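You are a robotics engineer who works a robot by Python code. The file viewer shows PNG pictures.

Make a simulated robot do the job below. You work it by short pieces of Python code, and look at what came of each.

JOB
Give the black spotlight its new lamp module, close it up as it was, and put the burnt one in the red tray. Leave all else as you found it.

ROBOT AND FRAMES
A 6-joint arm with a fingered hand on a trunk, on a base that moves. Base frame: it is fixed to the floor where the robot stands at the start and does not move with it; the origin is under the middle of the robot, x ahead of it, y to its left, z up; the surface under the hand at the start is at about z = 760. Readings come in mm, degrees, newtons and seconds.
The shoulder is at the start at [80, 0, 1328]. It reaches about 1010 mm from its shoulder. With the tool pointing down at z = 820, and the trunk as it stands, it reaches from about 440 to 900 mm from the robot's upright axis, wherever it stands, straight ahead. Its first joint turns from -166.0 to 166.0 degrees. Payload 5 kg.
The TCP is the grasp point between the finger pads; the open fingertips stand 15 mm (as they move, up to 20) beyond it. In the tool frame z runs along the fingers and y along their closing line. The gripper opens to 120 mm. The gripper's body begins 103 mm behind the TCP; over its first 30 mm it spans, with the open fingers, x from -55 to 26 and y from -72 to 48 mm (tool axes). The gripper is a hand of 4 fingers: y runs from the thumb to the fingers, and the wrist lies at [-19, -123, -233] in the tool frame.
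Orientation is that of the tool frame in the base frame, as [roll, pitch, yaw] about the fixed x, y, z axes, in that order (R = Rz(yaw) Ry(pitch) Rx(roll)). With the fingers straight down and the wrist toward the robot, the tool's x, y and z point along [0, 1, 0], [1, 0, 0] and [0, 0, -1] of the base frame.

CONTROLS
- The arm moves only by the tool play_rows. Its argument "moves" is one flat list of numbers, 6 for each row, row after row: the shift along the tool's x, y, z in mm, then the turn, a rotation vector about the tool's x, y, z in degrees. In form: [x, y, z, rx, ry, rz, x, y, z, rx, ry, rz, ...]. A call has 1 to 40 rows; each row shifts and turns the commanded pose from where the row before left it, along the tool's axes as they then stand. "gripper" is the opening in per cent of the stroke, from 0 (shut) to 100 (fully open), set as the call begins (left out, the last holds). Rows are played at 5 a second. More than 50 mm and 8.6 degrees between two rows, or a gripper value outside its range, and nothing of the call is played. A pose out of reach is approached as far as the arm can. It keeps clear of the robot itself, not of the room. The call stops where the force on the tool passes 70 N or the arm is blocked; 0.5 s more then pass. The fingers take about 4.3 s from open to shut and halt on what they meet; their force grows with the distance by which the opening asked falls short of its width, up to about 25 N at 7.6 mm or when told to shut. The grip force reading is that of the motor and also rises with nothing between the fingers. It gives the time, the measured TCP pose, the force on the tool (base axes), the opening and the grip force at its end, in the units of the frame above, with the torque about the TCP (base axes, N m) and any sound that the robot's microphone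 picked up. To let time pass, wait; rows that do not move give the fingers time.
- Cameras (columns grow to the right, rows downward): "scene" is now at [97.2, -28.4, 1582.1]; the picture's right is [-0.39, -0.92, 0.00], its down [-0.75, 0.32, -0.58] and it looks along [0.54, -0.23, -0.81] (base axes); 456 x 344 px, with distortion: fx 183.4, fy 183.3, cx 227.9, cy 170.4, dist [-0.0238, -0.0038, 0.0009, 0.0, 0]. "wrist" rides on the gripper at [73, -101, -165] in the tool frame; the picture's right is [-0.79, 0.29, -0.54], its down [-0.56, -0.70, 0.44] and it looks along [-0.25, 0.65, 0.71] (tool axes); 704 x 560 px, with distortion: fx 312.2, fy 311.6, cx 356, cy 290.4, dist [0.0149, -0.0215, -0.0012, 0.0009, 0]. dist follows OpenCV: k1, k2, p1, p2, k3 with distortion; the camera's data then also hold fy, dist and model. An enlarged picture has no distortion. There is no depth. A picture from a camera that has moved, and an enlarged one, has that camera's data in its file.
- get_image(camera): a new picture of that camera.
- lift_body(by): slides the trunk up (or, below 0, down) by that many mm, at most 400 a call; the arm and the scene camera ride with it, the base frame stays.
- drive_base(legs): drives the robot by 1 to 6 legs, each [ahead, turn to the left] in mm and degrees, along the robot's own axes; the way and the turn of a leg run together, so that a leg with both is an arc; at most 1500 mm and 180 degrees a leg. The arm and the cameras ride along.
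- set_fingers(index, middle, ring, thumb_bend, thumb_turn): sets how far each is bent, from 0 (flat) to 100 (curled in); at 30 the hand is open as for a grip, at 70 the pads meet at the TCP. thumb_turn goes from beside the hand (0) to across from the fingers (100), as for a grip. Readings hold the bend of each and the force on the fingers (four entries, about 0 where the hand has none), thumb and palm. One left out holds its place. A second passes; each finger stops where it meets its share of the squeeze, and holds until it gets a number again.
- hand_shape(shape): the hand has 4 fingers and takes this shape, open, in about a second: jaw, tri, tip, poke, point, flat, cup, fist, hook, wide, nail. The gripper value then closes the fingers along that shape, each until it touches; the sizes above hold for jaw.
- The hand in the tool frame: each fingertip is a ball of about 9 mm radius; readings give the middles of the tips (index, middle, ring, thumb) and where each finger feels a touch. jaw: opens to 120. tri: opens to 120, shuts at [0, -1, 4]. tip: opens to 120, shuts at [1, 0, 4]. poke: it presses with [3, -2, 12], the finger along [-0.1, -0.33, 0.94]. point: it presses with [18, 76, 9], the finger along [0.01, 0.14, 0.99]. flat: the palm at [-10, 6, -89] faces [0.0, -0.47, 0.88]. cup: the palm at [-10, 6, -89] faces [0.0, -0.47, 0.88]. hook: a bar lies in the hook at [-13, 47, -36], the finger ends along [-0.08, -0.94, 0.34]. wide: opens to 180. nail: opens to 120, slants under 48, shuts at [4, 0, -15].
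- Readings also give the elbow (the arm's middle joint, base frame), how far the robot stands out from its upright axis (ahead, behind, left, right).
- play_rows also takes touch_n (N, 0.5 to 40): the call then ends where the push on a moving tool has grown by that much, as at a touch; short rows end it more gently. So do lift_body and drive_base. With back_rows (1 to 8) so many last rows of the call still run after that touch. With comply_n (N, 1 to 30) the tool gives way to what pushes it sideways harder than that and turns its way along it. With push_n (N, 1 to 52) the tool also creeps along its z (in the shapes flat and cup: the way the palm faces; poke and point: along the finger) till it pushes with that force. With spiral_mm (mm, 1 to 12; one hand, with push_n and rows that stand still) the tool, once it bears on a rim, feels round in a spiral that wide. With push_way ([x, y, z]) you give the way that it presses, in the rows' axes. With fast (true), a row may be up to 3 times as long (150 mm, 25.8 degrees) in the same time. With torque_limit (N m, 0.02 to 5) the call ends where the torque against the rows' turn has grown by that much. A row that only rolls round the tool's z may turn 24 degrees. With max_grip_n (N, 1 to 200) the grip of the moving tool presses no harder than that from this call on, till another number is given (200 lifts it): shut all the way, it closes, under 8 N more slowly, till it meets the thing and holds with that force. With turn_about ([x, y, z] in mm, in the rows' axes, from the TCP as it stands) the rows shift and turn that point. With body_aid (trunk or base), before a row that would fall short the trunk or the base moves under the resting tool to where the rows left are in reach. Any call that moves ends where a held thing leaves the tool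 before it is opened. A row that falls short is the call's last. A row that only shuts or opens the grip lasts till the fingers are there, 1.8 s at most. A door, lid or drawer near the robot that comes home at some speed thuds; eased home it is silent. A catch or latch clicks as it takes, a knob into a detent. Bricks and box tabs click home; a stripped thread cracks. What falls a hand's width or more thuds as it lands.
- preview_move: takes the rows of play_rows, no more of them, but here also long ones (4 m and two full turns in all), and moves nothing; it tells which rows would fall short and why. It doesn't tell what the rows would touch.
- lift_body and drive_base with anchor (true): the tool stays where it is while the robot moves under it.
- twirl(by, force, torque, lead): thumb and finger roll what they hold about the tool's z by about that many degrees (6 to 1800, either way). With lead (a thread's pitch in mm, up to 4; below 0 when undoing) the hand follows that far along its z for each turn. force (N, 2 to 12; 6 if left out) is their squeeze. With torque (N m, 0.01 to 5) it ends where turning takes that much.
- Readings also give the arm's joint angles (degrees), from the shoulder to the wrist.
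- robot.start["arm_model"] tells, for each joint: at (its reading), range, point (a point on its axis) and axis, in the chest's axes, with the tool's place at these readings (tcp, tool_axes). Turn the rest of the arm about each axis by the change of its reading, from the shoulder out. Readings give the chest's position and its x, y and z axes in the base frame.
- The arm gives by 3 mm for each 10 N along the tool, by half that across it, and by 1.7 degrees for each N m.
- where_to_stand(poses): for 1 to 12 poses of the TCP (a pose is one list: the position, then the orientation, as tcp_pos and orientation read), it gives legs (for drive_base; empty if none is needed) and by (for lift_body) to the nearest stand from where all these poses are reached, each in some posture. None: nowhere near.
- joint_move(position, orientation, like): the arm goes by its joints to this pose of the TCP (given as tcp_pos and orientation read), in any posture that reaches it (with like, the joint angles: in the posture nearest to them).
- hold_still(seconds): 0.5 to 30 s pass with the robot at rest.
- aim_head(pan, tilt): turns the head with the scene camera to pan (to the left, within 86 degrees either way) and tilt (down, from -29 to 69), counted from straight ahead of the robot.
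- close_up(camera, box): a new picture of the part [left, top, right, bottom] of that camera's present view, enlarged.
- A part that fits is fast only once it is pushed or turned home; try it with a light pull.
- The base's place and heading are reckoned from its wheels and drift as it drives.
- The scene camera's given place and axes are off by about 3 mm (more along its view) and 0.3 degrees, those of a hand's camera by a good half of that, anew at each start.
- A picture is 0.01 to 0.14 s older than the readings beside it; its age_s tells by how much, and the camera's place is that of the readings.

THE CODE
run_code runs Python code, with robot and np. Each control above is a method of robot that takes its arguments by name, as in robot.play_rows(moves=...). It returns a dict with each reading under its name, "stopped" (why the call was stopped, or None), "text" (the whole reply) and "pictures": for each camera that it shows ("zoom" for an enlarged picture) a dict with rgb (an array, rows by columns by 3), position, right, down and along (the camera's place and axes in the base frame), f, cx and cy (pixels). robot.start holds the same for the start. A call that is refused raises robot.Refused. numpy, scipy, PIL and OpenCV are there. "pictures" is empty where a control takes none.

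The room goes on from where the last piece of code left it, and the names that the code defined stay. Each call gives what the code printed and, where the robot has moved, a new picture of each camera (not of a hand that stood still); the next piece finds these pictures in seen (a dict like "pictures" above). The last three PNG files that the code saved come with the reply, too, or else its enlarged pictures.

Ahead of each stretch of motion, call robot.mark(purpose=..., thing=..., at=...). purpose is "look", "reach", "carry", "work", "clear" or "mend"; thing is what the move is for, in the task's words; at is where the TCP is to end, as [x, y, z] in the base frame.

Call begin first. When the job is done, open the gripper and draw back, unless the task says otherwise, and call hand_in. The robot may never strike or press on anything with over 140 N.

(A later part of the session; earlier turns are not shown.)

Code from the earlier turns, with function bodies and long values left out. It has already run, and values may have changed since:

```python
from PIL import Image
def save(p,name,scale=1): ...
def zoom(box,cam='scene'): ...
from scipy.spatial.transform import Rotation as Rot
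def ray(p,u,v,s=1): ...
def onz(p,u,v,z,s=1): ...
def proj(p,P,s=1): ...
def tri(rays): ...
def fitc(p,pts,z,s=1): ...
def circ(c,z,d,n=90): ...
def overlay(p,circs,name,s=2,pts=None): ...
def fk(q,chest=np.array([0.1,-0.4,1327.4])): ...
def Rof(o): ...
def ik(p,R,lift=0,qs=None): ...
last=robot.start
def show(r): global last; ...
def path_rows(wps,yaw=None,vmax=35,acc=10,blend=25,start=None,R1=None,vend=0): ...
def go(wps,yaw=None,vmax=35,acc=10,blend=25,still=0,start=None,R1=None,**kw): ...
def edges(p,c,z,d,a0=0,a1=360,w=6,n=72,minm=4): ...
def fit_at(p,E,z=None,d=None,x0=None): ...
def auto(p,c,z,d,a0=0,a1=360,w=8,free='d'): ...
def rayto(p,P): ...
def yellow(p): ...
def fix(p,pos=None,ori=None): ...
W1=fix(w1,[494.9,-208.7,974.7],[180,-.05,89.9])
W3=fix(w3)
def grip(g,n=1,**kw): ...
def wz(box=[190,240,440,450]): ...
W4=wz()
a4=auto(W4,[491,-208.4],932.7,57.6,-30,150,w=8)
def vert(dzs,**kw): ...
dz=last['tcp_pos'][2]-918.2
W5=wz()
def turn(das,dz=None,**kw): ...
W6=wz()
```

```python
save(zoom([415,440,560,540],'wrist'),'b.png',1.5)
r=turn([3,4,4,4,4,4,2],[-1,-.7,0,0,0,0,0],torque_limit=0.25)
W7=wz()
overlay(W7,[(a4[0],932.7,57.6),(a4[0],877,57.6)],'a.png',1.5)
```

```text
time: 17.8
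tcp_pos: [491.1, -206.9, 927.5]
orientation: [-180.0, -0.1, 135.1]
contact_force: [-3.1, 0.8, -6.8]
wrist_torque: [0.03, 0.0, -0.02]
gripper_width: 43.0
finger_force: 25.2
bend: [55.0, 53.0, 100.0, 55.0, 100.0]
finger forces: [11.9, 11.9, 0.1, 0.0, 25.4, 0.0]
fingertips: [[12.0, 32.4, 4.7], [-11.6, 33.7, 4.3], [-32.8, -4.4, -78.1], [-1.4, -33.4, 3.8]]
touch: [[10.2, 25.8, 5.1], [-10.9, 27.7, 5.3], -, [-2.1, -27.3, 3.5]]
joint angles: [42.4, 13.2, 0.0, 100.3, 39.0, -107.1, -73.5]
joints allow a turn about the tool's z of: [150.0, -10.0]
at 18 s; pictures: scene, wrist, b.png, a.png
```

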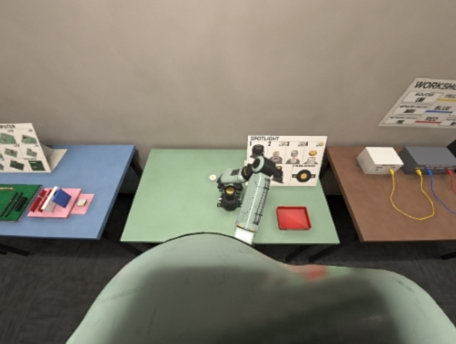

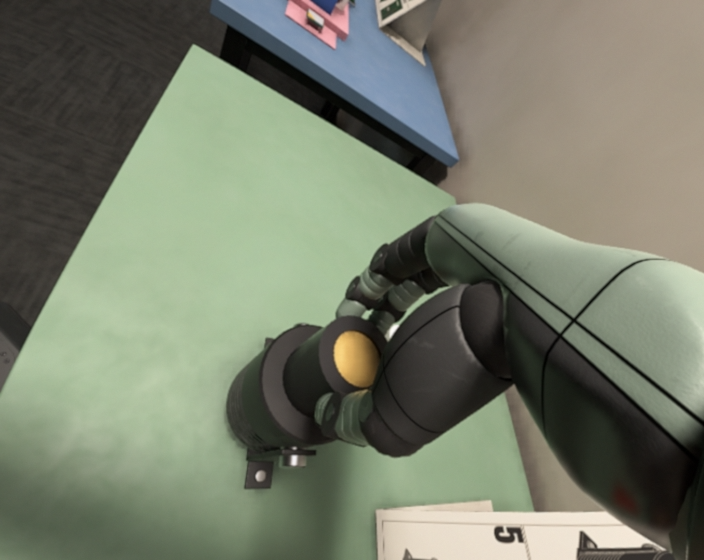

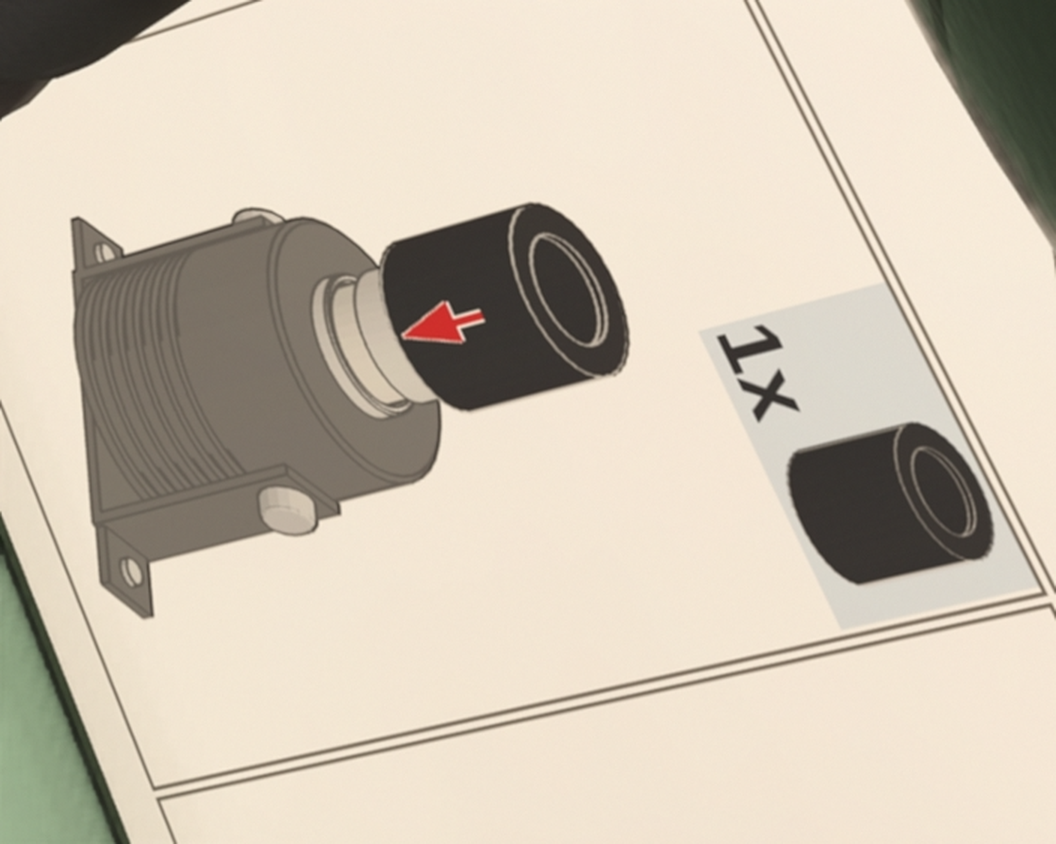

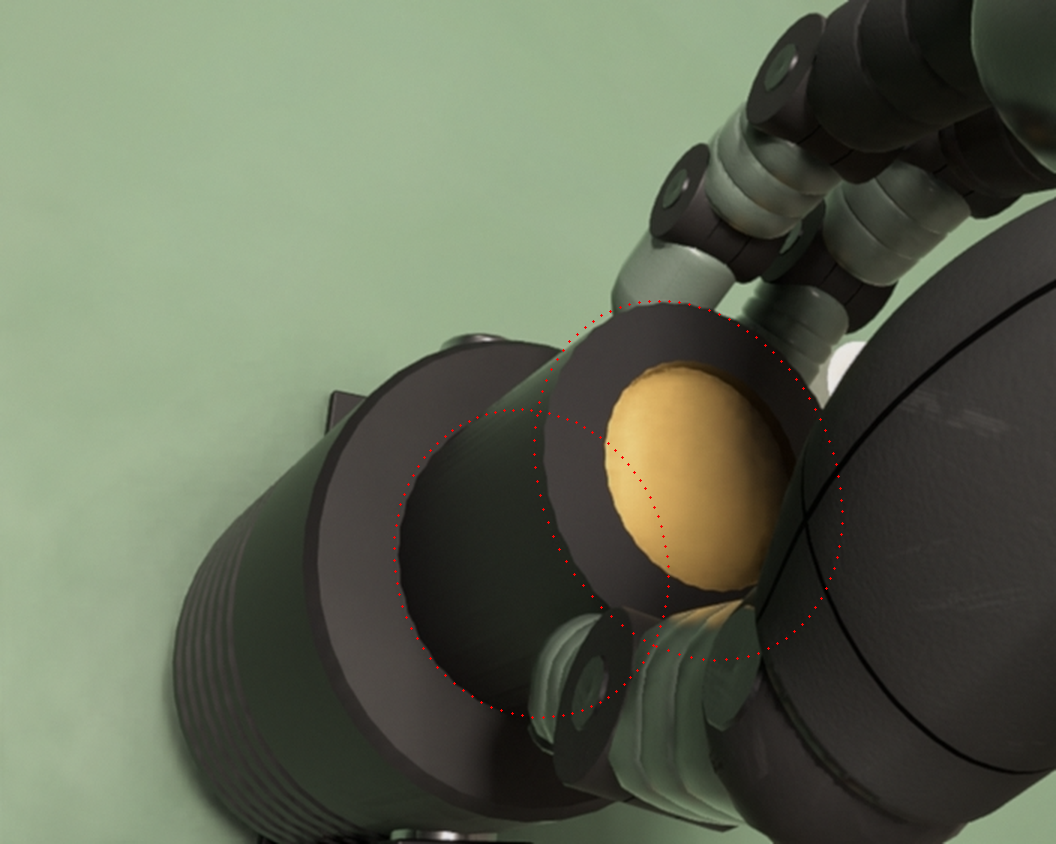

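```python
def yawof(p): return np.degrees(np.arctan2(p['R'][1,0],p['R'][0,0]))
def capmeas(p,zc=932.7,verbose=True):
    y=yawof(p)-90
    b=auto(p,[491,-208.1],876.5,88,80+y,185+y,w=4)
    Eb=edges(p,*b[:3],80+y,185+y,w=3)
    t=auto(p,[491,-208.1],zc,57.6,-30+y,150+y,w=8)
    Et=edges(p,*t[:3],-30+y,150+y,w=3)
    xb=fit_at(p,Eb,z=876.5,d=88,x0=[491,-208])[0];xt=fit_at(p,Et,z=932.7,d=57.6,x0=[491,-208])[0]
    o=p['position'];v=(xt-o[:2])/(o[2]-932.7);dz=(xt-xb)@v/(v@v)
    print(b,t,xb,xt,'rise',round(dz,2),'side',(xt-xb-dz*v))
for p in (W1,W3,W4,W5,W6,W7): capmeas(p)
save(zoom([215,180,250,212]),'a.png',2)
```

```text
(array([ 490.95, -207.51]), 876.5, 86.21, 0.006, 72) (array([ 491.12, -207.73]), 932.7, 57.56, 0.092, 72) [ 491.63 -208.24] [ 491.11 -207.76] rise -1.19 side [0.05 0.06]
(array([ 490.81, -208.21]), 876.5, 86.11, 0.033, 72) (array([ 491.06, -208.49]), 932.7, 57.59, 0.087, 66) [ 491.51 -208.99] [ 491.06 -208.49] rise -0.78 side [0.08 0.12]
(array([ 490.8 , -207.76]), 876.5, 86.07, 0.029, 72) (array([ 491.03, -208.13]), 932.7, 57.62, 0.109, 69) [ 491.51 -208.55] [ 491.03 -208.12] rise -0.77 side [0.04 0.05]
(array([ 492.77, -211.21]), 876.5, 92.54, 0.192, 67) (array([ 491.98, -208.64]), 932.7, 57.95, 0.091, 71) [ 492.02 -208.99] [ 492.08 -208.43] rise -0.37 side [0.29 0.39]
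(array([ 491.41, -207.91]), 876.5, 86.33, 0.039, 72) (array([ 491.92, -208.25]), 932.7, 57.9, 0.078, 68) [ 492.22 -208.37] [ 491.93 -208.06] rise -0.47 side [0.06 0.2 ]
(array([ 494.53, -207.83]), 876.5, 91.96, 0.151, 72) (array([ 492.56, -208.87]), 932.7, 57.91, 0.087, 69) [ 492.62 -208.62] [ 492.5  -208.69] rise -0.16 side [ 0.01 -0.05]
at 18 s; pictures: a.png
```

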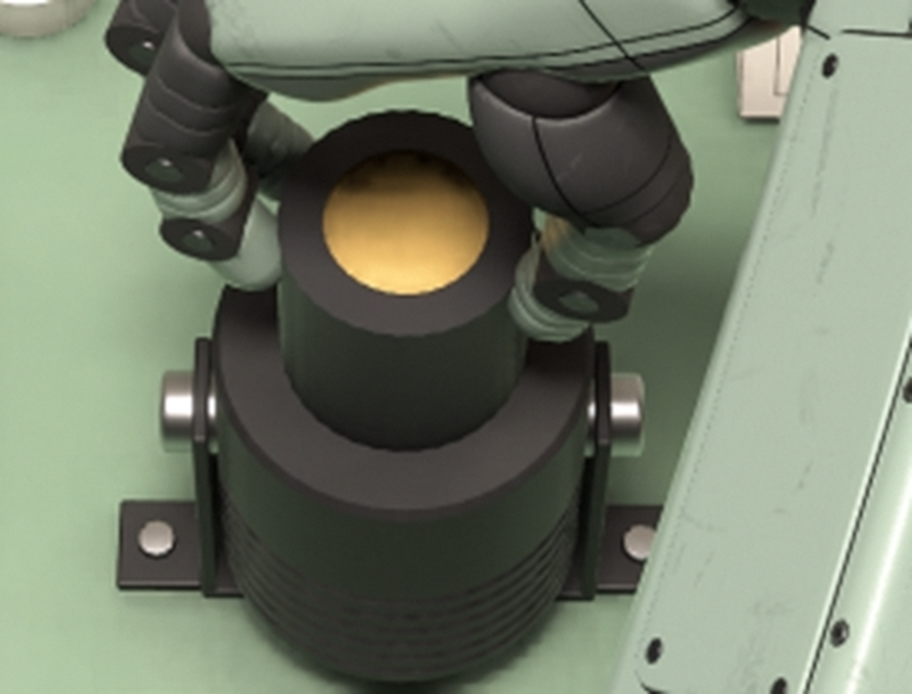

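```python
CMD=np.array([490.7,-208.05,928.8]);CR=Rof([180,0,135])
def play(rows,quiet=False,**kw):
    global CMD,CR,last
    rows=np.array(rows,float).reshape(-1,6)
    r=robot.play_rows(moves=[float(x) for x in rows.ravel()],**kw)
    for w in rows: CMD=CMD+CR@w[:3];CR=CR@Rot.from_rotvec(np.radians(w[3:])).as_matrix()
    if quiet and not r['stopped']:
        last=r;print('|'.join(l for l in r['text'].split('\n') if not l.startswith(('elbow','robot x','stands','chest','head','trunk','shape','bend','joint','fingertips','touch'))))
    else: show(r)
    print('  cmd',CMD,'meas-cmd',np.array(r['tcp_pos'])-CMD,'STOPPED' if r['stopped'] else '')
    return r
def sync(p=None):
    global CMD,CR
    CMD=np.array(last['tcp_pos'] if p is None else p,float);CR=Rof(last['orientation'])
def cyaw(): return np.degrees(np.arctan2(CR[1,0],CR[0,0]))
def to_rows(poses):
    p,R=CMD,CR;rows=[]
    for pn,Rn in poses:
        if np.isscalar(Rn): Rn=Rof([180,0,Rn])
        w=np.r_[R.T@(np.array(pn)-p),np.degrees(Rot.from_matrix(R.T@Rn).as_rotvec())];w[abs(w)<1e-6]=0
        rows.append(w);p,R=np.array(pn,float),Rn
    return np.array(rows)
def roll_rows(y1,p1=None,vmax=14):
    y0=cyaw();A=abs(y1-y0);ramp=[3,8];mid=A-22;n=int(np.ceil(mid/vmax));st=np.array(ramp+[mid/n]*n+ramp[::-1])
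    p1=CMD if p1 is None else np.array(p1,float)
    wgt=np.where(st<=8.5,st,0);fr=np.cumsum(wgt)/wgt.sum()
    return to_rows([(CMD+(p1-CMD)*f,y0+np.sign(y1-y0)*a) for a,f in zip(np.cumsum(st),fr)])
Z=lambda n:np.zeros((n,6))
robot.mark(purpose='reach',thing='black cap of the spotlight',at=[490.9,-208,917])
r=play(Z(1),gripper=60,quiet=True)
r=play(roll_rows(5,[490.9,-208,917]),quiet=True)
W8=wz();save(W8,'a.png',1.5)
print(auto(W8,[491,-208.1],933,57.6,-30-85,150-85,w=10))
```

```text
time: 20.1|tcp_pos: [491.1, -206.9, 927.3]|orientation: [-179.9, -0.1, 135.1]|contact_force: [-1.0, -0.2, -0.2]|mean force: [0.06, 0.23, -0.21]|wrist_torque: [0.02, -0.04, 0.0]|gripper_width: 73.0|finger_force: 0.0|finger forces: [0.1, 0.0, 0.0, 0.0, 0.1, 0.0]
  cmd [ 490.7  -208.05  928.8 ] meas-cmd [ 0.4   1.15 -1.5 ] 
time: 22.9|tcp_pos: [491.4, -209.4, 917.8]|orientation: [179.9, -0.3, 5.0]|contact_force: [0.3, -0.2, 0.0]|wrist_torque: [-0.03, 0.03, 0.04]|gripper_width: 72.6|finger_force: 0.1|finger forces: [0.1, 0.0, 0.0, 0.0, 0.1, 0.0]
  cmd [ 490.9 -208.   917. ] meas-cmd [ 0.5 -1.4  0.8] 
(array([ 493.61, -207.97]), 933.0, 57.5, 0.093, 71)
at 23 s; pictures: scene, wrist, a.png
```

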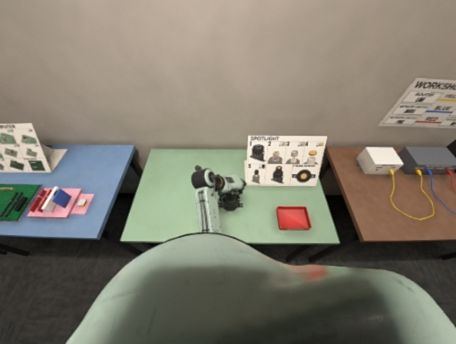

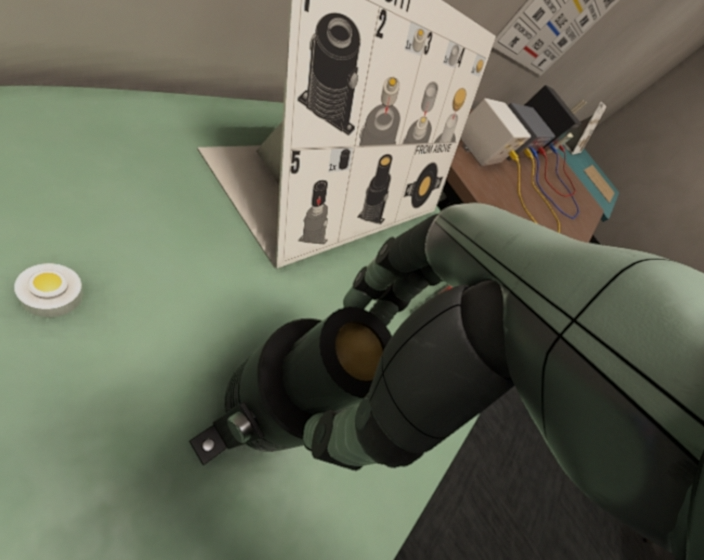

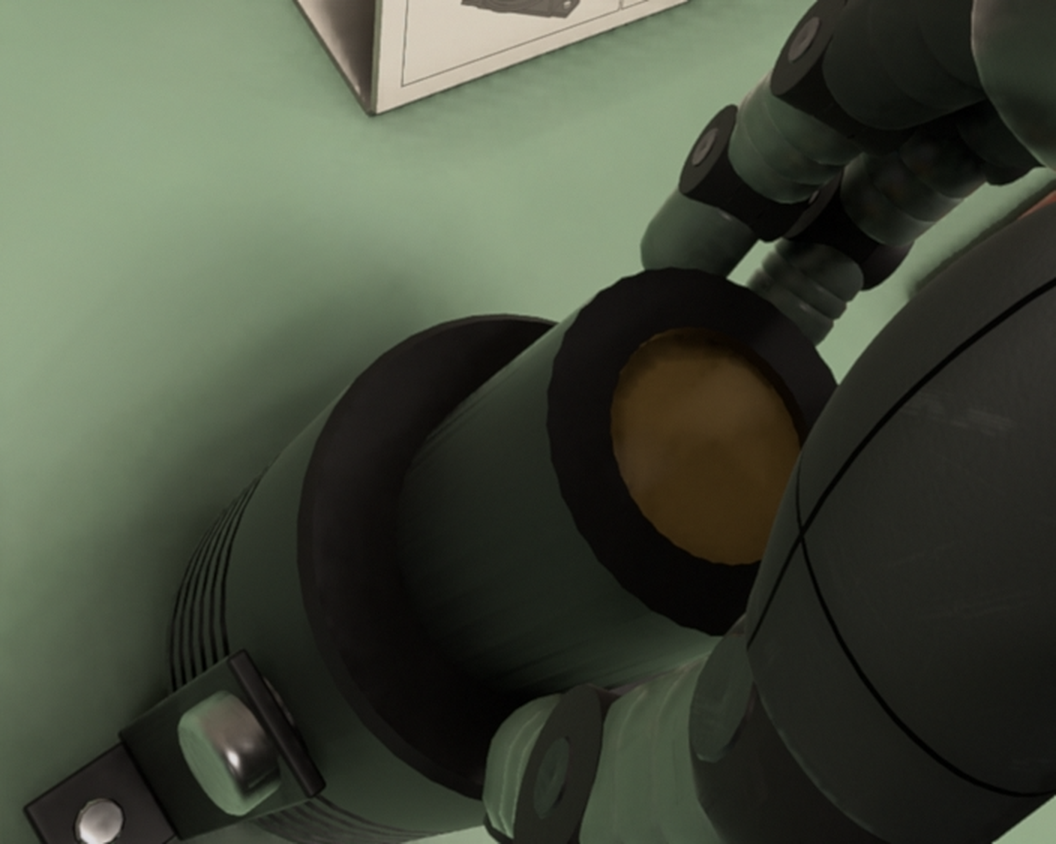

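```python
robot.mark(purpose='work',thing='black cap of the spotlight',at=[491.2,-208.5,921])
r=play(to_rows([([491.3,-208.4,917],5)]*3),gripper=0,max_grip_n=14)
r=play(np.r_[roll_rows(135,[491.0,-208.5,921.5],vmax=12),Z(2)],torque_limit=0.3)
W9=wz();save(W9,'a.png',1.5)
def capmeas(p,zc=933.5,c=[492,-208.5]):
    y=yawof(p)-90
    t=auto(p,c,zc,57.6,-30+y,150+y,w=10)
    Et=edges(p,*t[:3],-30+y,150+y,w=3)
    xt=fit_at(p,Et,z=932.7,d=57.6*(p['position'][2]-932.7)/(p['position'][2]-zc),x0=c)[0]
    b=auto(p,c,876.5,86.2,80+y,185+y,w=4)
    Eb=edges(p,*b[:3],80+y,185+y,w=3)
    xb=fit_at(p,Eb,z=876.5,d=86.2,x0=c)[0]
    o=p['position'];v=(xt-o[:2])/(o[2]-932.7);dz=(xt-xb)@v/(v@v)
    print(b,t,xb,xt,'rise',round(dz,2),'side',(xt-xb-dz*v))
capmeas(W4,932.7,[491,-208]);capmeas(W7,933,[492.3,-208.7]);capmeas(W9,934,[492.3,-208.7])
```

```text
time: 25.0
tcp_pos: [491.7, -209.9, 917.2]
orientation: [179.9, -0.1, 5.2]
contact_force: [1.2, -1.3, 0.2]
mean force: [0.2, -1.25, 0.02]
wrist_torque: [0.01, -0.03, -0.06]
gripper_width: 49.1
finger_force: 14.1
bend: [54.0, 55.0, 100.0, 53.0, 100.0]
finger forces: [7.9, 5.9, 0.0, 0.0, 12.2, 0.0]
fingertips: [[10.2, 34.5, 5.3], [-11.5, 32.3, 3.8], [-32.6, -6.7, -75.4], [-0.5, -35.0, 3.4]]
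touch: [[9.3, 27.0, 5.1], [-8.1, 24.9, 4.1], -, [-0.2, -29.0, 2.7]]
joint angles: [12.9, 3.7, 0.0, 110.8, -35.5, -99.0, 61.3]
joints allow a turn about the tool's z of: [30.0, -150.0]
  cmd [ 491.3 -208.4  917. ] meas-cmd [ 0.4 -1.5  0.2] 
time: 28.3
tcp_pos: [493.4, -210.3, 919.1]
orientation: [179.9, 0.5, 135.3]
contact_force: [4.2, -1.7, -7.0]
mean force: [4.29, -2.38, -6.97]
wrist_torque: [0.03, -0.05, -0.03]
gripper_width: 48.7
finger_force: 14.1
bend: [53.0, 54.0, 100.0, 55.0, 100.0]
finger forces: [7.3, 6.9, 0.0, 0.0, 12.2, 0.0]
fingertips: [[10.2, 34.5, 5.3], [-11.6, 31.9, 4.9], [-33.0, -4.3, -76.4], [-0.5, -35.0, 3.4]]
touch: [[9.3, 27.8, 4.3], [-8.2, 27.0, 5.2], -, [0.0, -27.9, 3.1]]
joint angles: [42.4, 13.0, 0.0, 99.2, 38.7, -105.7, -74.9]
joints allow a turn about the tool's z of: [150.0, -20.0]
  cmd [ 491.  -208.5  921.5] meas-cmd [ 2.4 -1.8 -2.4] 
(array([ 490.79, -207.74]), 876.5, 86.05, 0.008, 72) (array([ 491.03, -208.12]), 932.7, 57.6, 0.108, 69) [ 490.85 -207.81] [ 491.03 -208.11] rise 0.38 side [-0.08 -0.11]
(array([ 491.8 , -208.81]), 876.5, 86.44, 0.053, 72) (array([ 492.33, -208.92]), 933.0, 57.8, 0.075, 69) [ 491.67 -208.8 ] [ 492.52 -208.75] rise 1.07 side [ 0.01 -0.08]
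(array([ 491.28, -210.37]), 876.5, 86.59, 0.035, 72) (array([ 491.44, -210.55]), 934.0, 57.82, 0.081, 66) [ 491.06 -210.35] [ 492.47 -210.24] rise 1.7 side [ 0.02 -0.11]
at 28 s; pictures: scene, wrist, a.png
```

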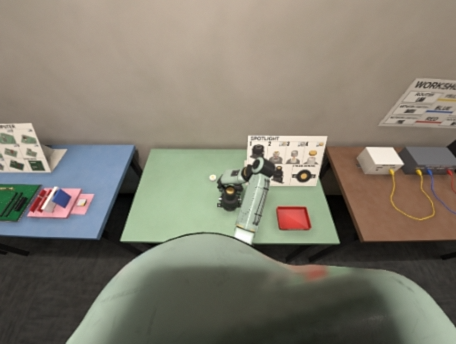

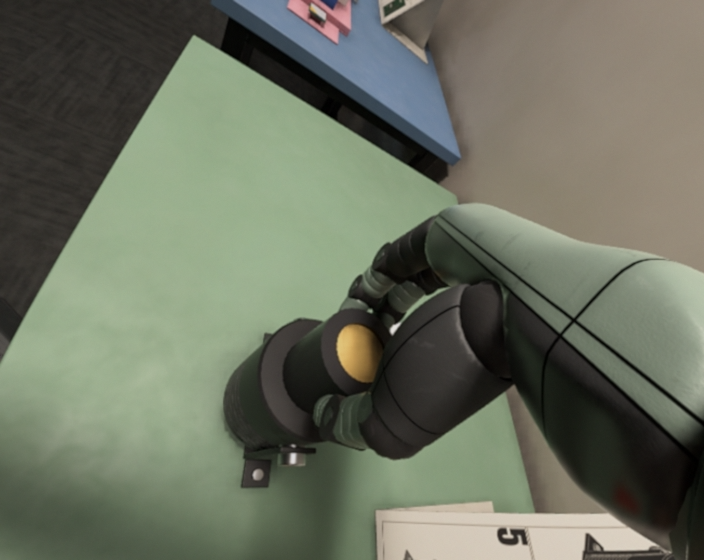

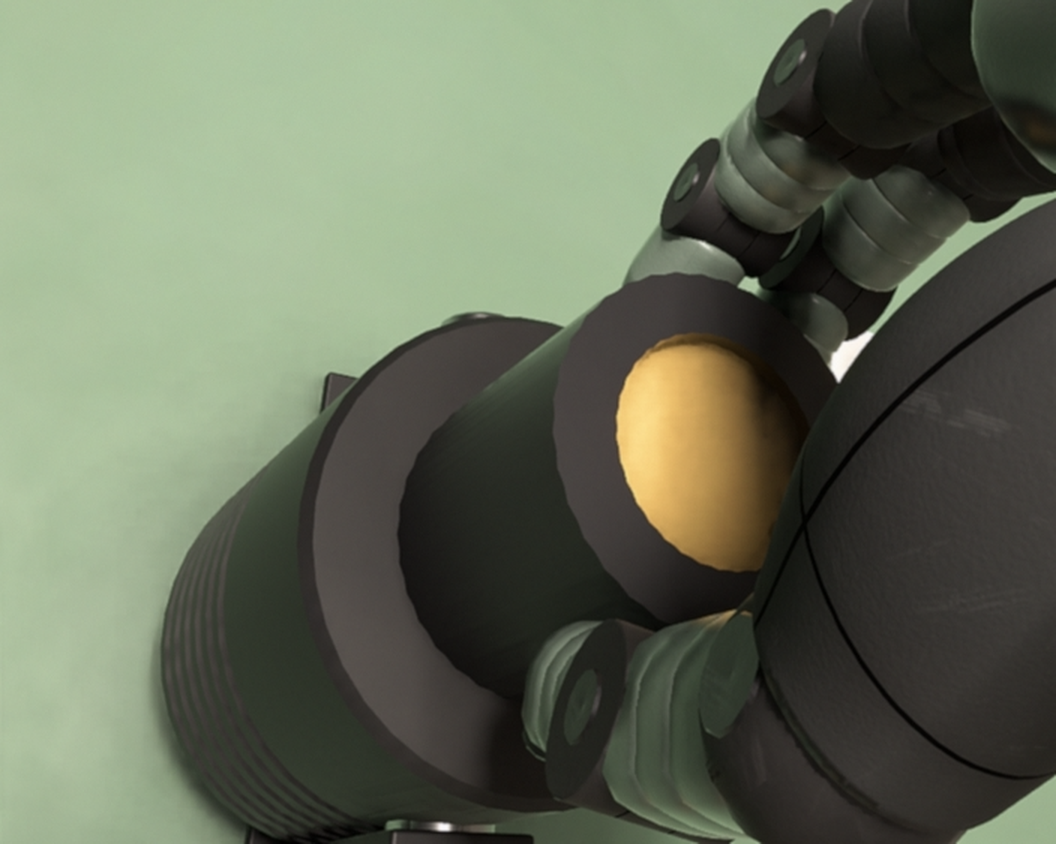

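```python
AXIS=np.array([492.2,-209.1]);turned=175
def unscrew():
    global turned
    zg=915.5+turned/360*3
    robot.mark(purpose='reach',thing='black cap of the spotlight',at=[*AXIS,zg])
    play(Z(1),gripper=58,quiet=True)
    r=play(roll_rows(5,[*AXIS,zg]),quiet=True)
    if r['stopped']: return r
    robot.mark(purpose='work',thing='black cap of the spotlight',at=[*AXIS,zg+4])
    play(Z(2),gripper=0,max_grip_n=14,quiet=True)
    r=play(np.r_[roll_rows(135,[*AXIS,zg+4],vmax=12),Z(2)],torque_limit=0.3);turned+=130
    return r
r=unscrew()
W9=wz();save(W9,'a.png',1.5);capmeas(W9,935,[492,-209.5])
```

```text
time: 30.6|tcp_pos: [493.9, -209.5, 918.4]|orientation: [179.8, 0.6, 135.4]|contact_force: [0.8, 1.0, 0.9]|mean force: [0.45, -0.14, 0.1]|wrist_torque: [0.03, -0.01, 0.02]|gripper_width: 69.3|finger_force: 0.1|finger forces: [0.0, 0.0, 0.1, 0.0, 0.0, 0.0]
  cmd [ 491.  -208.5  921.5] meas-cmd [ 2.9 -1.  -3.1] 
time: 33.6|tcp_pos: [493.3, -209.1, 917.2]|orientation: [179.9, -0.2, 5.0]|contact_force: [0.3, -0.1, 0.2]|wrist_torque: [-0.03, -0.03, 0.02]|gripper_width: 68.8|finger_force: 0.1|finger forces: [0.0, 0.0, 0.0, 0.0, 0.1, 0.0]
  cmd [ 492.2  -209.1   916.96] meas-cmd [1.1  0.   0.24] 
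time: 35.5|tcp_pos: [493.3, -209.2, 916.9]|orientation: [179.9, -0.1, 5.1]|contact_force: [-0.3, -1.0, 0.1]|mean force: [0.13, -0.43, 0.18]|wrist_torque: [-0.04, -0.03, 0.02]|gripper_width: 48.8|finger_force: 14.1|finger forces: [6.9, 6.1, 0.0, 0.0, 12.3, 0.1]
  cmd [ 492.2  -209.1   916.96] meas-cmd [ 1.1  -0.1  -0.06] 
time: 38.9
tcp_pos: [493.7, -208.5, 919.3]
orientation: [180.0, 0.2, 135.3]
contact_force: [3.0, -0.6, -4.3]
mean force: [2.84, -1.11, -4.15]
wrist_torque: [0.01, -0.04, 0.01]
gripper_width: 47.6
finger_force: 13.8
bend: [54.0, 54.0, 100.0, 55.0, 100.0]
finger forces: [6.5, 6.9, 0.0, 0.0, 12.0, 0.0]
fingertips: [[11.5, 32.8, 5.0], [-10.9, 32.8, 4.7], [-32.5, -5.2, -78.6], [-1.2, -36.2, 3.0]]
touch: [[10.0, 26.0, 4.8], [-8.8, 26.4, 4.7], -, [1.1, -29.1, 3.3]]
joint angles: [42.4, 13.1, 0.0, 98.9, 38.9, -105.9, -74.7]
joints allow a turn about the tool's z of: [150.0, -20.0]
  cmd [ 492.2  -209.1   920.96] meas-cmd [ 1.5   0.6  -1.66] 
(array([ 492.15, -209.51]), 876.5, 86.68, 0.057, 72) (array([ 492.02, -209.53]), 935.0, 57.57, 0.092, 67) [ 491.88 -209.5 ] [ 493.9  -209.25] rise 2.45 side [ 0.01 -0.07]
at 39 s; pictures: scene, wrist, a.png
```

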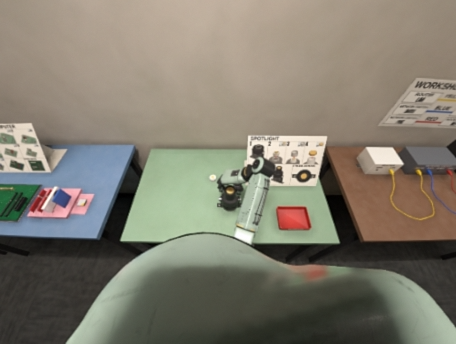

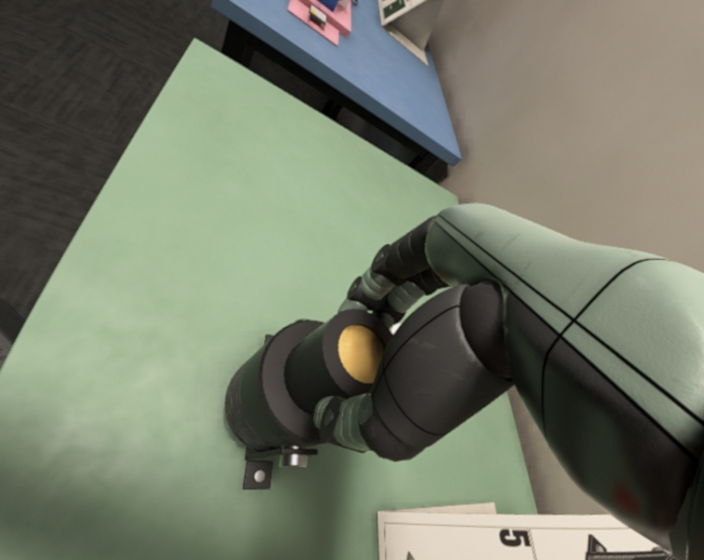

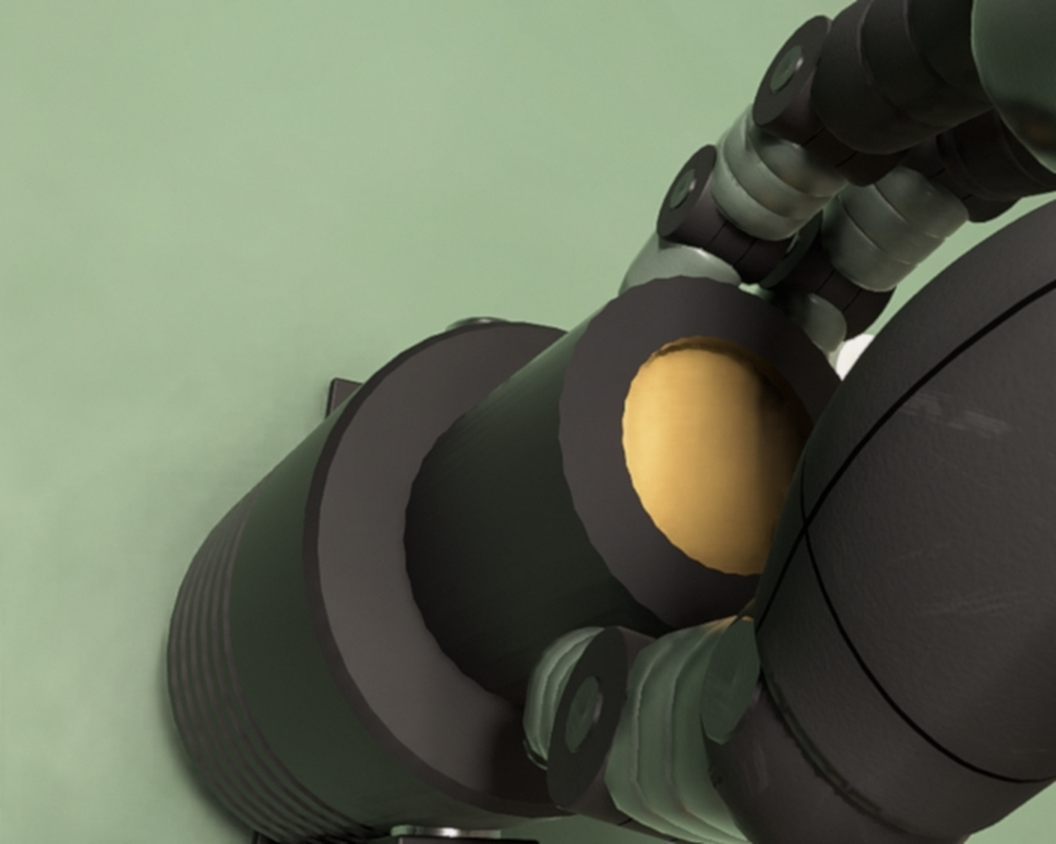

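```python
AXIS=np.array([492.7,-209.2])
r=unscrew()
W9=wz();save(W9,'a.png',1.5);capmeas(W9,935.8,[492,-209.5])
```

```text
time: 41.2|tcp_pos: [493.6, -208.6, 919.0]|orientation: [180.0, 0.1, 135.3]|contact_force: [-0.2, -0.5, -0.4]|mean force: [0.44, -0.16, 0.22]|wrist_torque: [0.0, 0.03, -0.02]|gripper_width: 70.4|finger_force: 0.0|finger forces: [0.0, 0.0, 0.1, 0.0, 0.0, 0.0]
  cmd [ 492.2  -209.1   920.96] meas-cmd [ 1.4   0.5  -1.96] 
time: 44.0|tcp_pos: [493.5, -208.5, 919.7]|orientation: [179.7, -0.4, 5.0]|contact_force: [-0.6, -0.4, 0.3]|wrist_torque: [0.02, 0.01, 0.03]|gripper_width: 70.5|finger_force: 0.0|finger forces: [0.0, 0.1, 0.1, 0.0, 0.0, 0.1]
  cmd [ 492.7  -209.2   918.04] meas-cmd [0.8  0.7  1.66] 
time: 45.9|tcp_pos: [494.4, -210.1, 918.7]|orientation: [179.7, -0.3, 5.1]|contact_force: [0.2, -3.0, -0.2]|mean force: [0.2, -0.99, -0.08]|wrist_torque: [-0.04, 0.02, -0.03]|gripper_width: 46.2|finger_force: 13.9|finger forces: [6.9, 8.4, 0.0, 0.0, 12.8, 0.0]
  cmd [ 492.7  -209.2   918.04] meas-cmd [ 1.7  -0.9   0.66] 
time: 49.1
tcp_pos: [493.7, -207.6, 918.7]
orientation: [179.9, 0.0, 135.6]
contact_force: [1.6, 2.3, -6.7]
mean force: [1.18, 2.49, -7.44]
wrist_torque: [0.02, -0.02, -0.06]
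gripper_width: 45.8
finger_force: 13.9
bend: [55.0, 54.0, 100.0, 54.0, 100.0]
finger forces: [7.0, 8.4, 0.0, 0.0, 12.6, 0.1]
fingertips: [[12.4, 31.6, 5.8], [-11.2, 31.7, 5.1], [-34.1, -5.1, -78.0], [-0.2, -35.2, 4.8]]
touch: [[9.0, 25.0, 5.2], [-9.5, 26.3, 4.9], -, [-1.0, -29.2, 3.6]]
joint angles: [42.3, 13.2, 0.0, 98.9, 38.9, -106.2, -74.7]
joints allow a turn about the tool's z of: [150.0, -20.0]
  cmd [ 492.7  -209.2   922.04] meas-cmd [ 1.    1.6  -3.34] 
(array([ 490.82, -209.39]), 876.5, 86.0, 0.049, 72) (array([ 490.04, -209.75]), 935.8, 56.92, 0.094, 67) [ 490.93 -209.39] [ 492.75 -209.73] rise 2.12 side [ 0.1  -0.61]
at 49 s; pictures: scene, wrist, a.png
```

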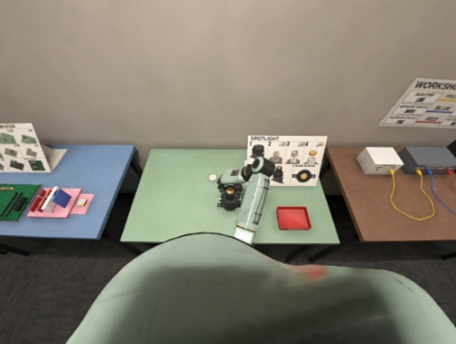

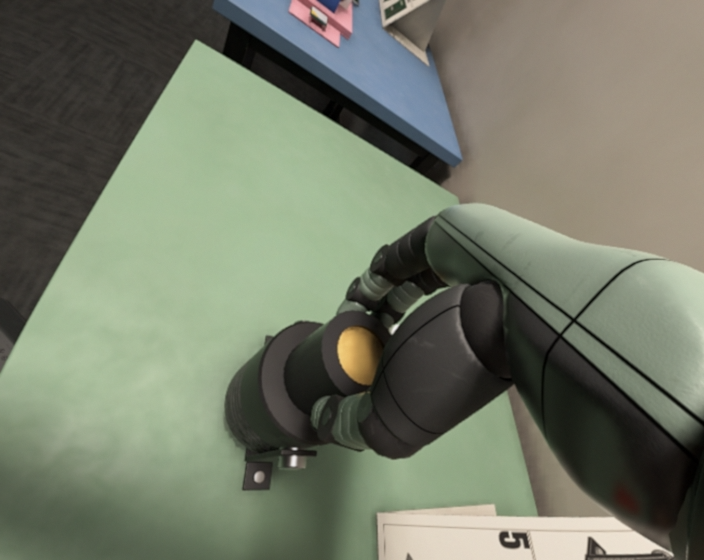

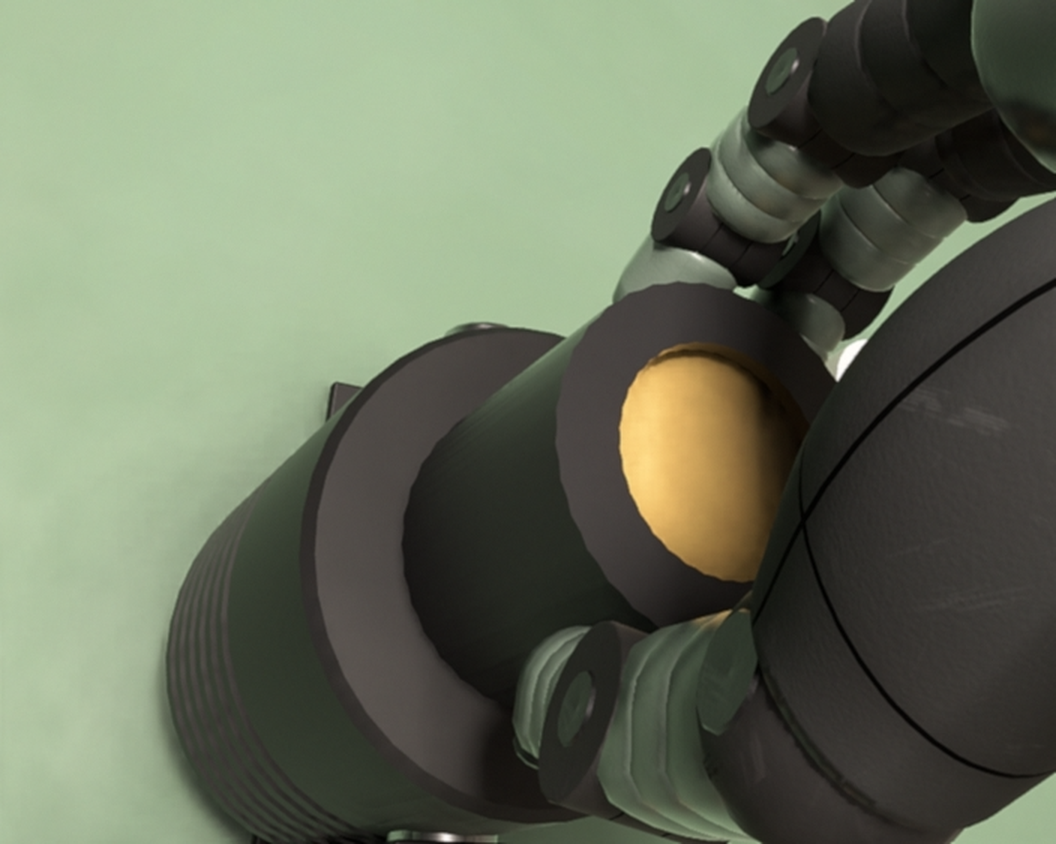

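```python
def capfull(p,zc,c):
    y=yawof(p)-90
    b=auto(p,c,876.5,86.2,80+y,185+y,w=4);Eb=edges(p,*b[:3],80+y,185+y,w=3)
    xb=fit_at(p,Eb,z=876.5,d=86.2,x0=c)[0]
    t=auto(p,xb,zc,57.6,-30+y,150+y,w=10);Et=edges(p,*t[:3],-30+y,165+y,w=3,n=200)
    u=auto(p,xb,zc-56,57.6,60+y,170+y,w=6);Eu=edges(p,*u[:3],60+y,170+y,w=3,n=200)
    xt=fit_at(p,Et,z=zc,d=57.6,x0=c);xu=fit_at(p,Eu,z=zc-56,d=57.6,x0=c)
    print('body',xb,'top',xt[0]-xb,round(xt[1],2),'bot',xu[0]-xb,round(xu[1],2),'top free z',fit_at(p,Et,d=57.6,x0=[*c,zc])[0])
capfull(W4,933,[491,-208]);capfull(W7,933.4,[492,-208.7]);capfull(W9,935.8,[491,-209.4])
Wa=wz([265,300,395,440]);im=Wa['rgb'].astype(float);Image.fromarray((255*(im/255)**.5).astype('uint8')).resize((1056,844)).save('a.png')
s=zoom([218,184,244,204]);im=s['rgb'].astype(float);Image.fromarray((255*(im/255)**.5).astype('uint8')).resize((912,694)).save('b.png')
```

```text
body [ 490.85 -207.81] top [-0.04 -0.21] 0.1 bot [-0.09  0.04] 0.08 top free z [ 490.99 -208.09  932.75]
body [ 491.67 -208.8 ] top [ 0.33 -0.12] 0.1 bot [-0.13 -0.06] 0.09 top free z [ 491.97 -208.94  933.45]
body [ 490.93 -209.39] top [-0.66 -0.71] 0.13 bot [-0.61 -0.25] 0.07 top free z [ 491.47 -209.5   934.02]
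at 49 s; pictures: a.png, b.png
```

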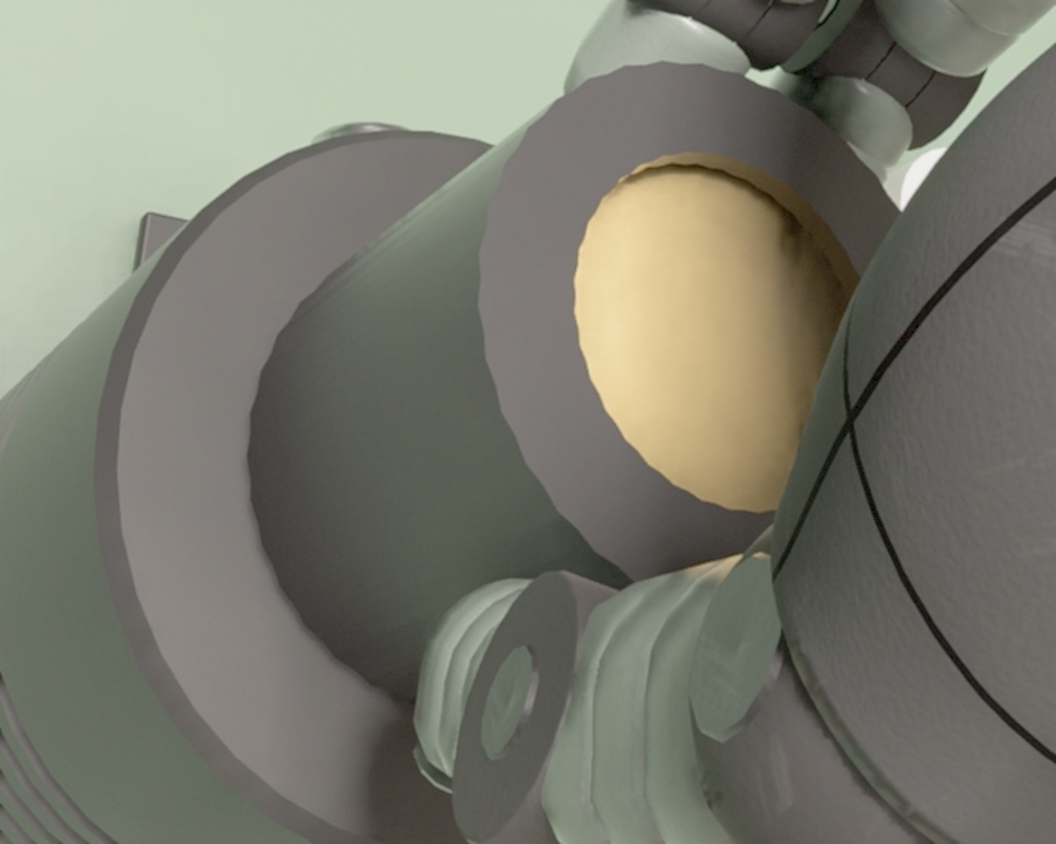

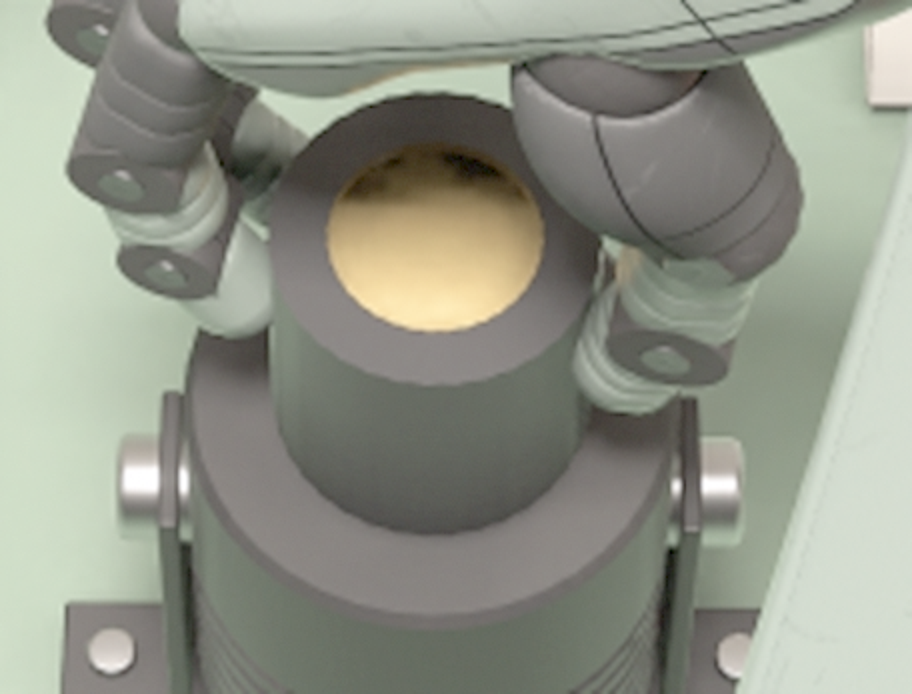

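```python
robot.mark(purpose='work',thing='black cap of the spotlight',at=[493,-208.4,924.5])
r=play(np.r_[to_rows([([492.9,-208.7,922.5],138),([493,-208.4,923.5],141),([493,-208.4,924.5],143)]),Z(2)]);turned+=8
W9=wz();save(W9,'a.png',1.5);capfull(W9,935.8,[491.5,-209.4])
```

```text
time: 50.2
tcp_pos: [494.0, -209.0, 919.7]
orientation: [-179.7, -0.1, 143.3]
contact_force: [0.1, 1.9, -13.0]
mean force: [0.03, 1.41, -12.93]
wrist_torque: [0.08, -0.01, -0.05]
gripper_width: 45.5
finger_force: 14.0
bend: [55.0, 54.0, 100.0, 54.0, 100.0]
finger forces: [6.6, 7.1, 0.0, 0.1, 12.3, 0.1]
fingertips: [[12.4, 31.6, 5.8], [-11.2, 31.7, 5.1], [-34.1, -5.1, -78.0], [-0.2, -35.2, 4.8]]
touch: [[9.4, 24.7, 5.4], [-9.9, 25.3, 4.8], -, [-1.0, -29.3, 3.6]]
joint angles: [41.7, 15.5, 0.0, 96.0, 39.4, -109.9, -80.5]
joints allow a turn about the tool's z of: [160.0, -10.0]
  cmd [ 493.  -208.4  924.5] meas-cmd [ 1.  -0.6 -4.8] 
body [ 491.59 -211.38] top [-0.41 -0.6 ] 0.13 bot [-0.51 -0.29] 0.08 top free z [ 492.16 -211.31  934.21]
at 50 s; pictures: scene, wrist, a.png
```

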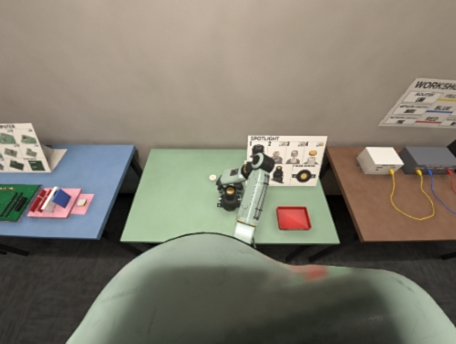

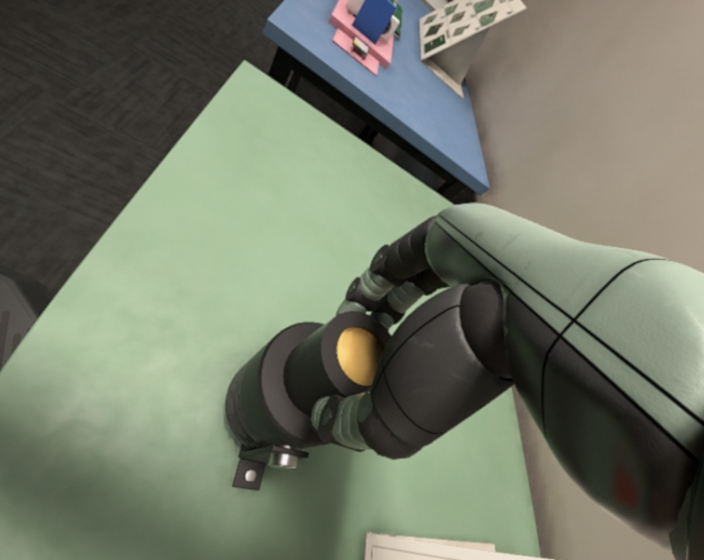

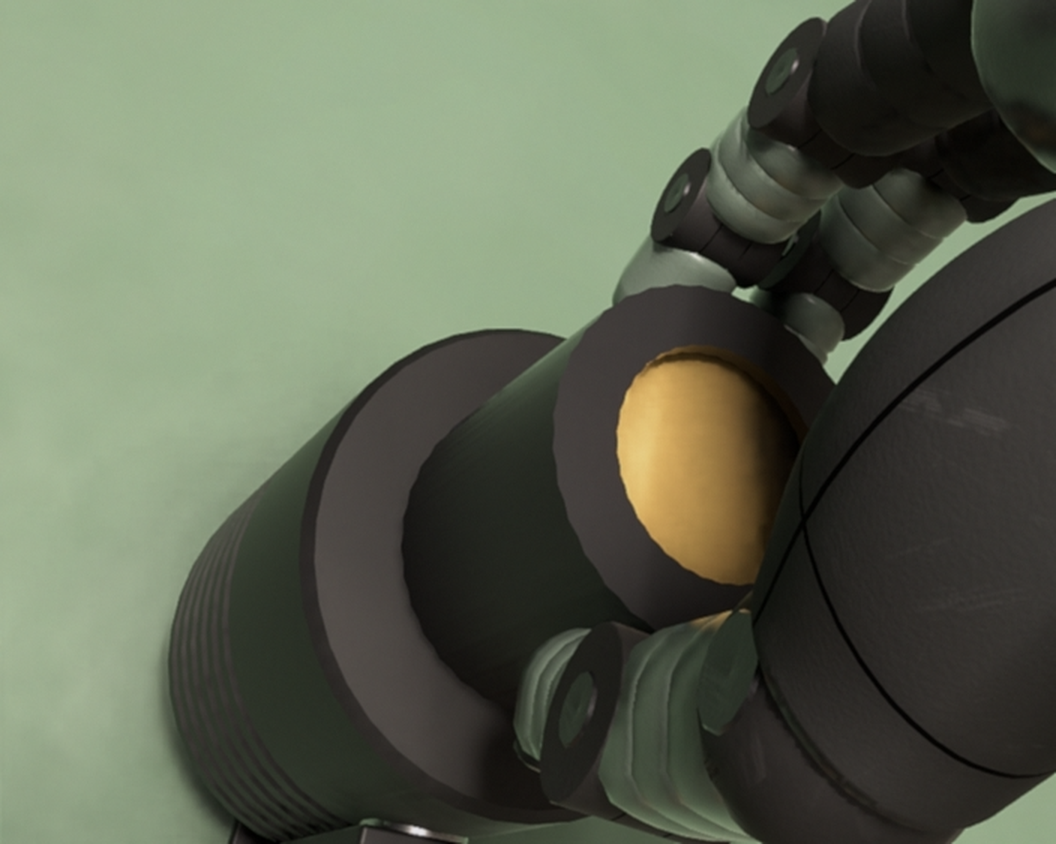

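```python
AXIS=np.array([492.8,-209.0])
def unscrew():
    global turned
    zg=915+turned/360*2
    robot.mark(purpose='reach',thing='black cap of the spotlight',at=[*AXIS,zg])
    play(to_rows([(CMD-[0,0,2.5],cyaw())]),gripper=58,quiet=True)
    r=play(roll_rows(5,[*AXIS,zg]),quiet=True)
    if r['stopped']: return r
    robot.mark(purpose='work',thing='black cap of the spotlight',at=[*AXIS,zg+3.5])
    play(Z(2),gripper=0,max_grip_n=14,quiet=True)
    r=play(np.r_[roll_rows(135,[*AXIS,zg+3.5],vmax=12),Z(2)],torque_limit=0.3);turned+=130
    return r
r=unscrew()
W9=wz();save(W9,'a.png',1.5);capfull(W9,936,[491.7,-209.5]);print(turned)
```

```text
time: 51.6|tcp_pos: [493.4, -209.3, 920.6]|orientation: [-179.8, 0.1, 143.3]|contact_force: [1.1, 0.3, -0.3]|wrist_torque: [-0.03, 0.01, 0.01]|gripper_width: 70.4|finger_force: 0.2|finger forces: [0.1, 0.0, 0.1, 0.0, 0.0, 0.1]
  cmd [ 493.  -208.4  922. ] meas-cmd [ 0.4 -0.9 -1.4] 
time: 55.2|tcp_pos: [494.7, -209.8, 916.7]|orientation: [180.0, -0.1, 5.1]|contact_force: [-0.1, -0.4, 0.1]|wrist_torque: [-0.01, 0.05, -0.02]|gripper_width: 70.3|finger_force: 0.0|finger forces: [0.1, 0.1, 0.0, 0.0, 0.1, 0.1]
  cmd [ 492.8  -209.    917.46] meas-cmd [ 1.9  -0.8  -0.76] 
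time: 57.1|tcp_pos: [494.7, -210.0, 916.3]|orientation: [179.9, -0.1, 5.1]|contact_force: [-0.6, -1.1, -0.1]|mean force: [0.05, 0.0, 0.18]|wrist_torque: [-0.04, -0.01, -0.04]|gripper_width: 48.4|finger_force: 14.2|finger forces: [7.6, 6.7, 0.0, 0.1, 13.3, 0.0]
  cmd [ 492.8  -209.    917.46] meas-cmd [ 1.9  -1.   -1.16] 
time: 60.5
tcp_pos: [493.6, -209.3, 917.7]
orientation: [179.9, 0.3, 135.4]
contact_force: [0.9, 2.7, -6.7]
mean force: [1.28, 1.24, -6.33]
wrist_torque: [0.01, -0.08, -0.06]
gripper_width: 46.0
finger_force: 13.8
bend: [54.0, 55.0, 100.0, 54.0, 100.0]
finger forces: [8.0, 7.4, 0.0, 0.1, 12.8, 0.0]
fingertips: [[11.7, 31.8, 5.0], [-10.4, 31.8, 5.7], [-32.5, -4.8, -77.7], [-0.3, -35.5, 3.7]]
touch: [[10.3, 26.1, 5.5], [-8.9, 25.4, 5.4], -, [1.4, -28.3, 4.4]]
joint angles: [42.3, 13.0, 0.0, 99.0, 38.7, -105.7, -74.6]
joints allow a turn about the tool's z of: [150.0, -20.0]
  cmd [ 492.8  -209.    920.96] meas-cmd [ 0.8  -0.3  -3.26] 
body [ 490.95 -210.49] top [-0.34 -0.44] 0.1 bot [-0.47 -0.24] 0.07 top free z [ 491.12 -210.69  935.27]
573
at 61 s; pictures: scene, wrist, a.png
```

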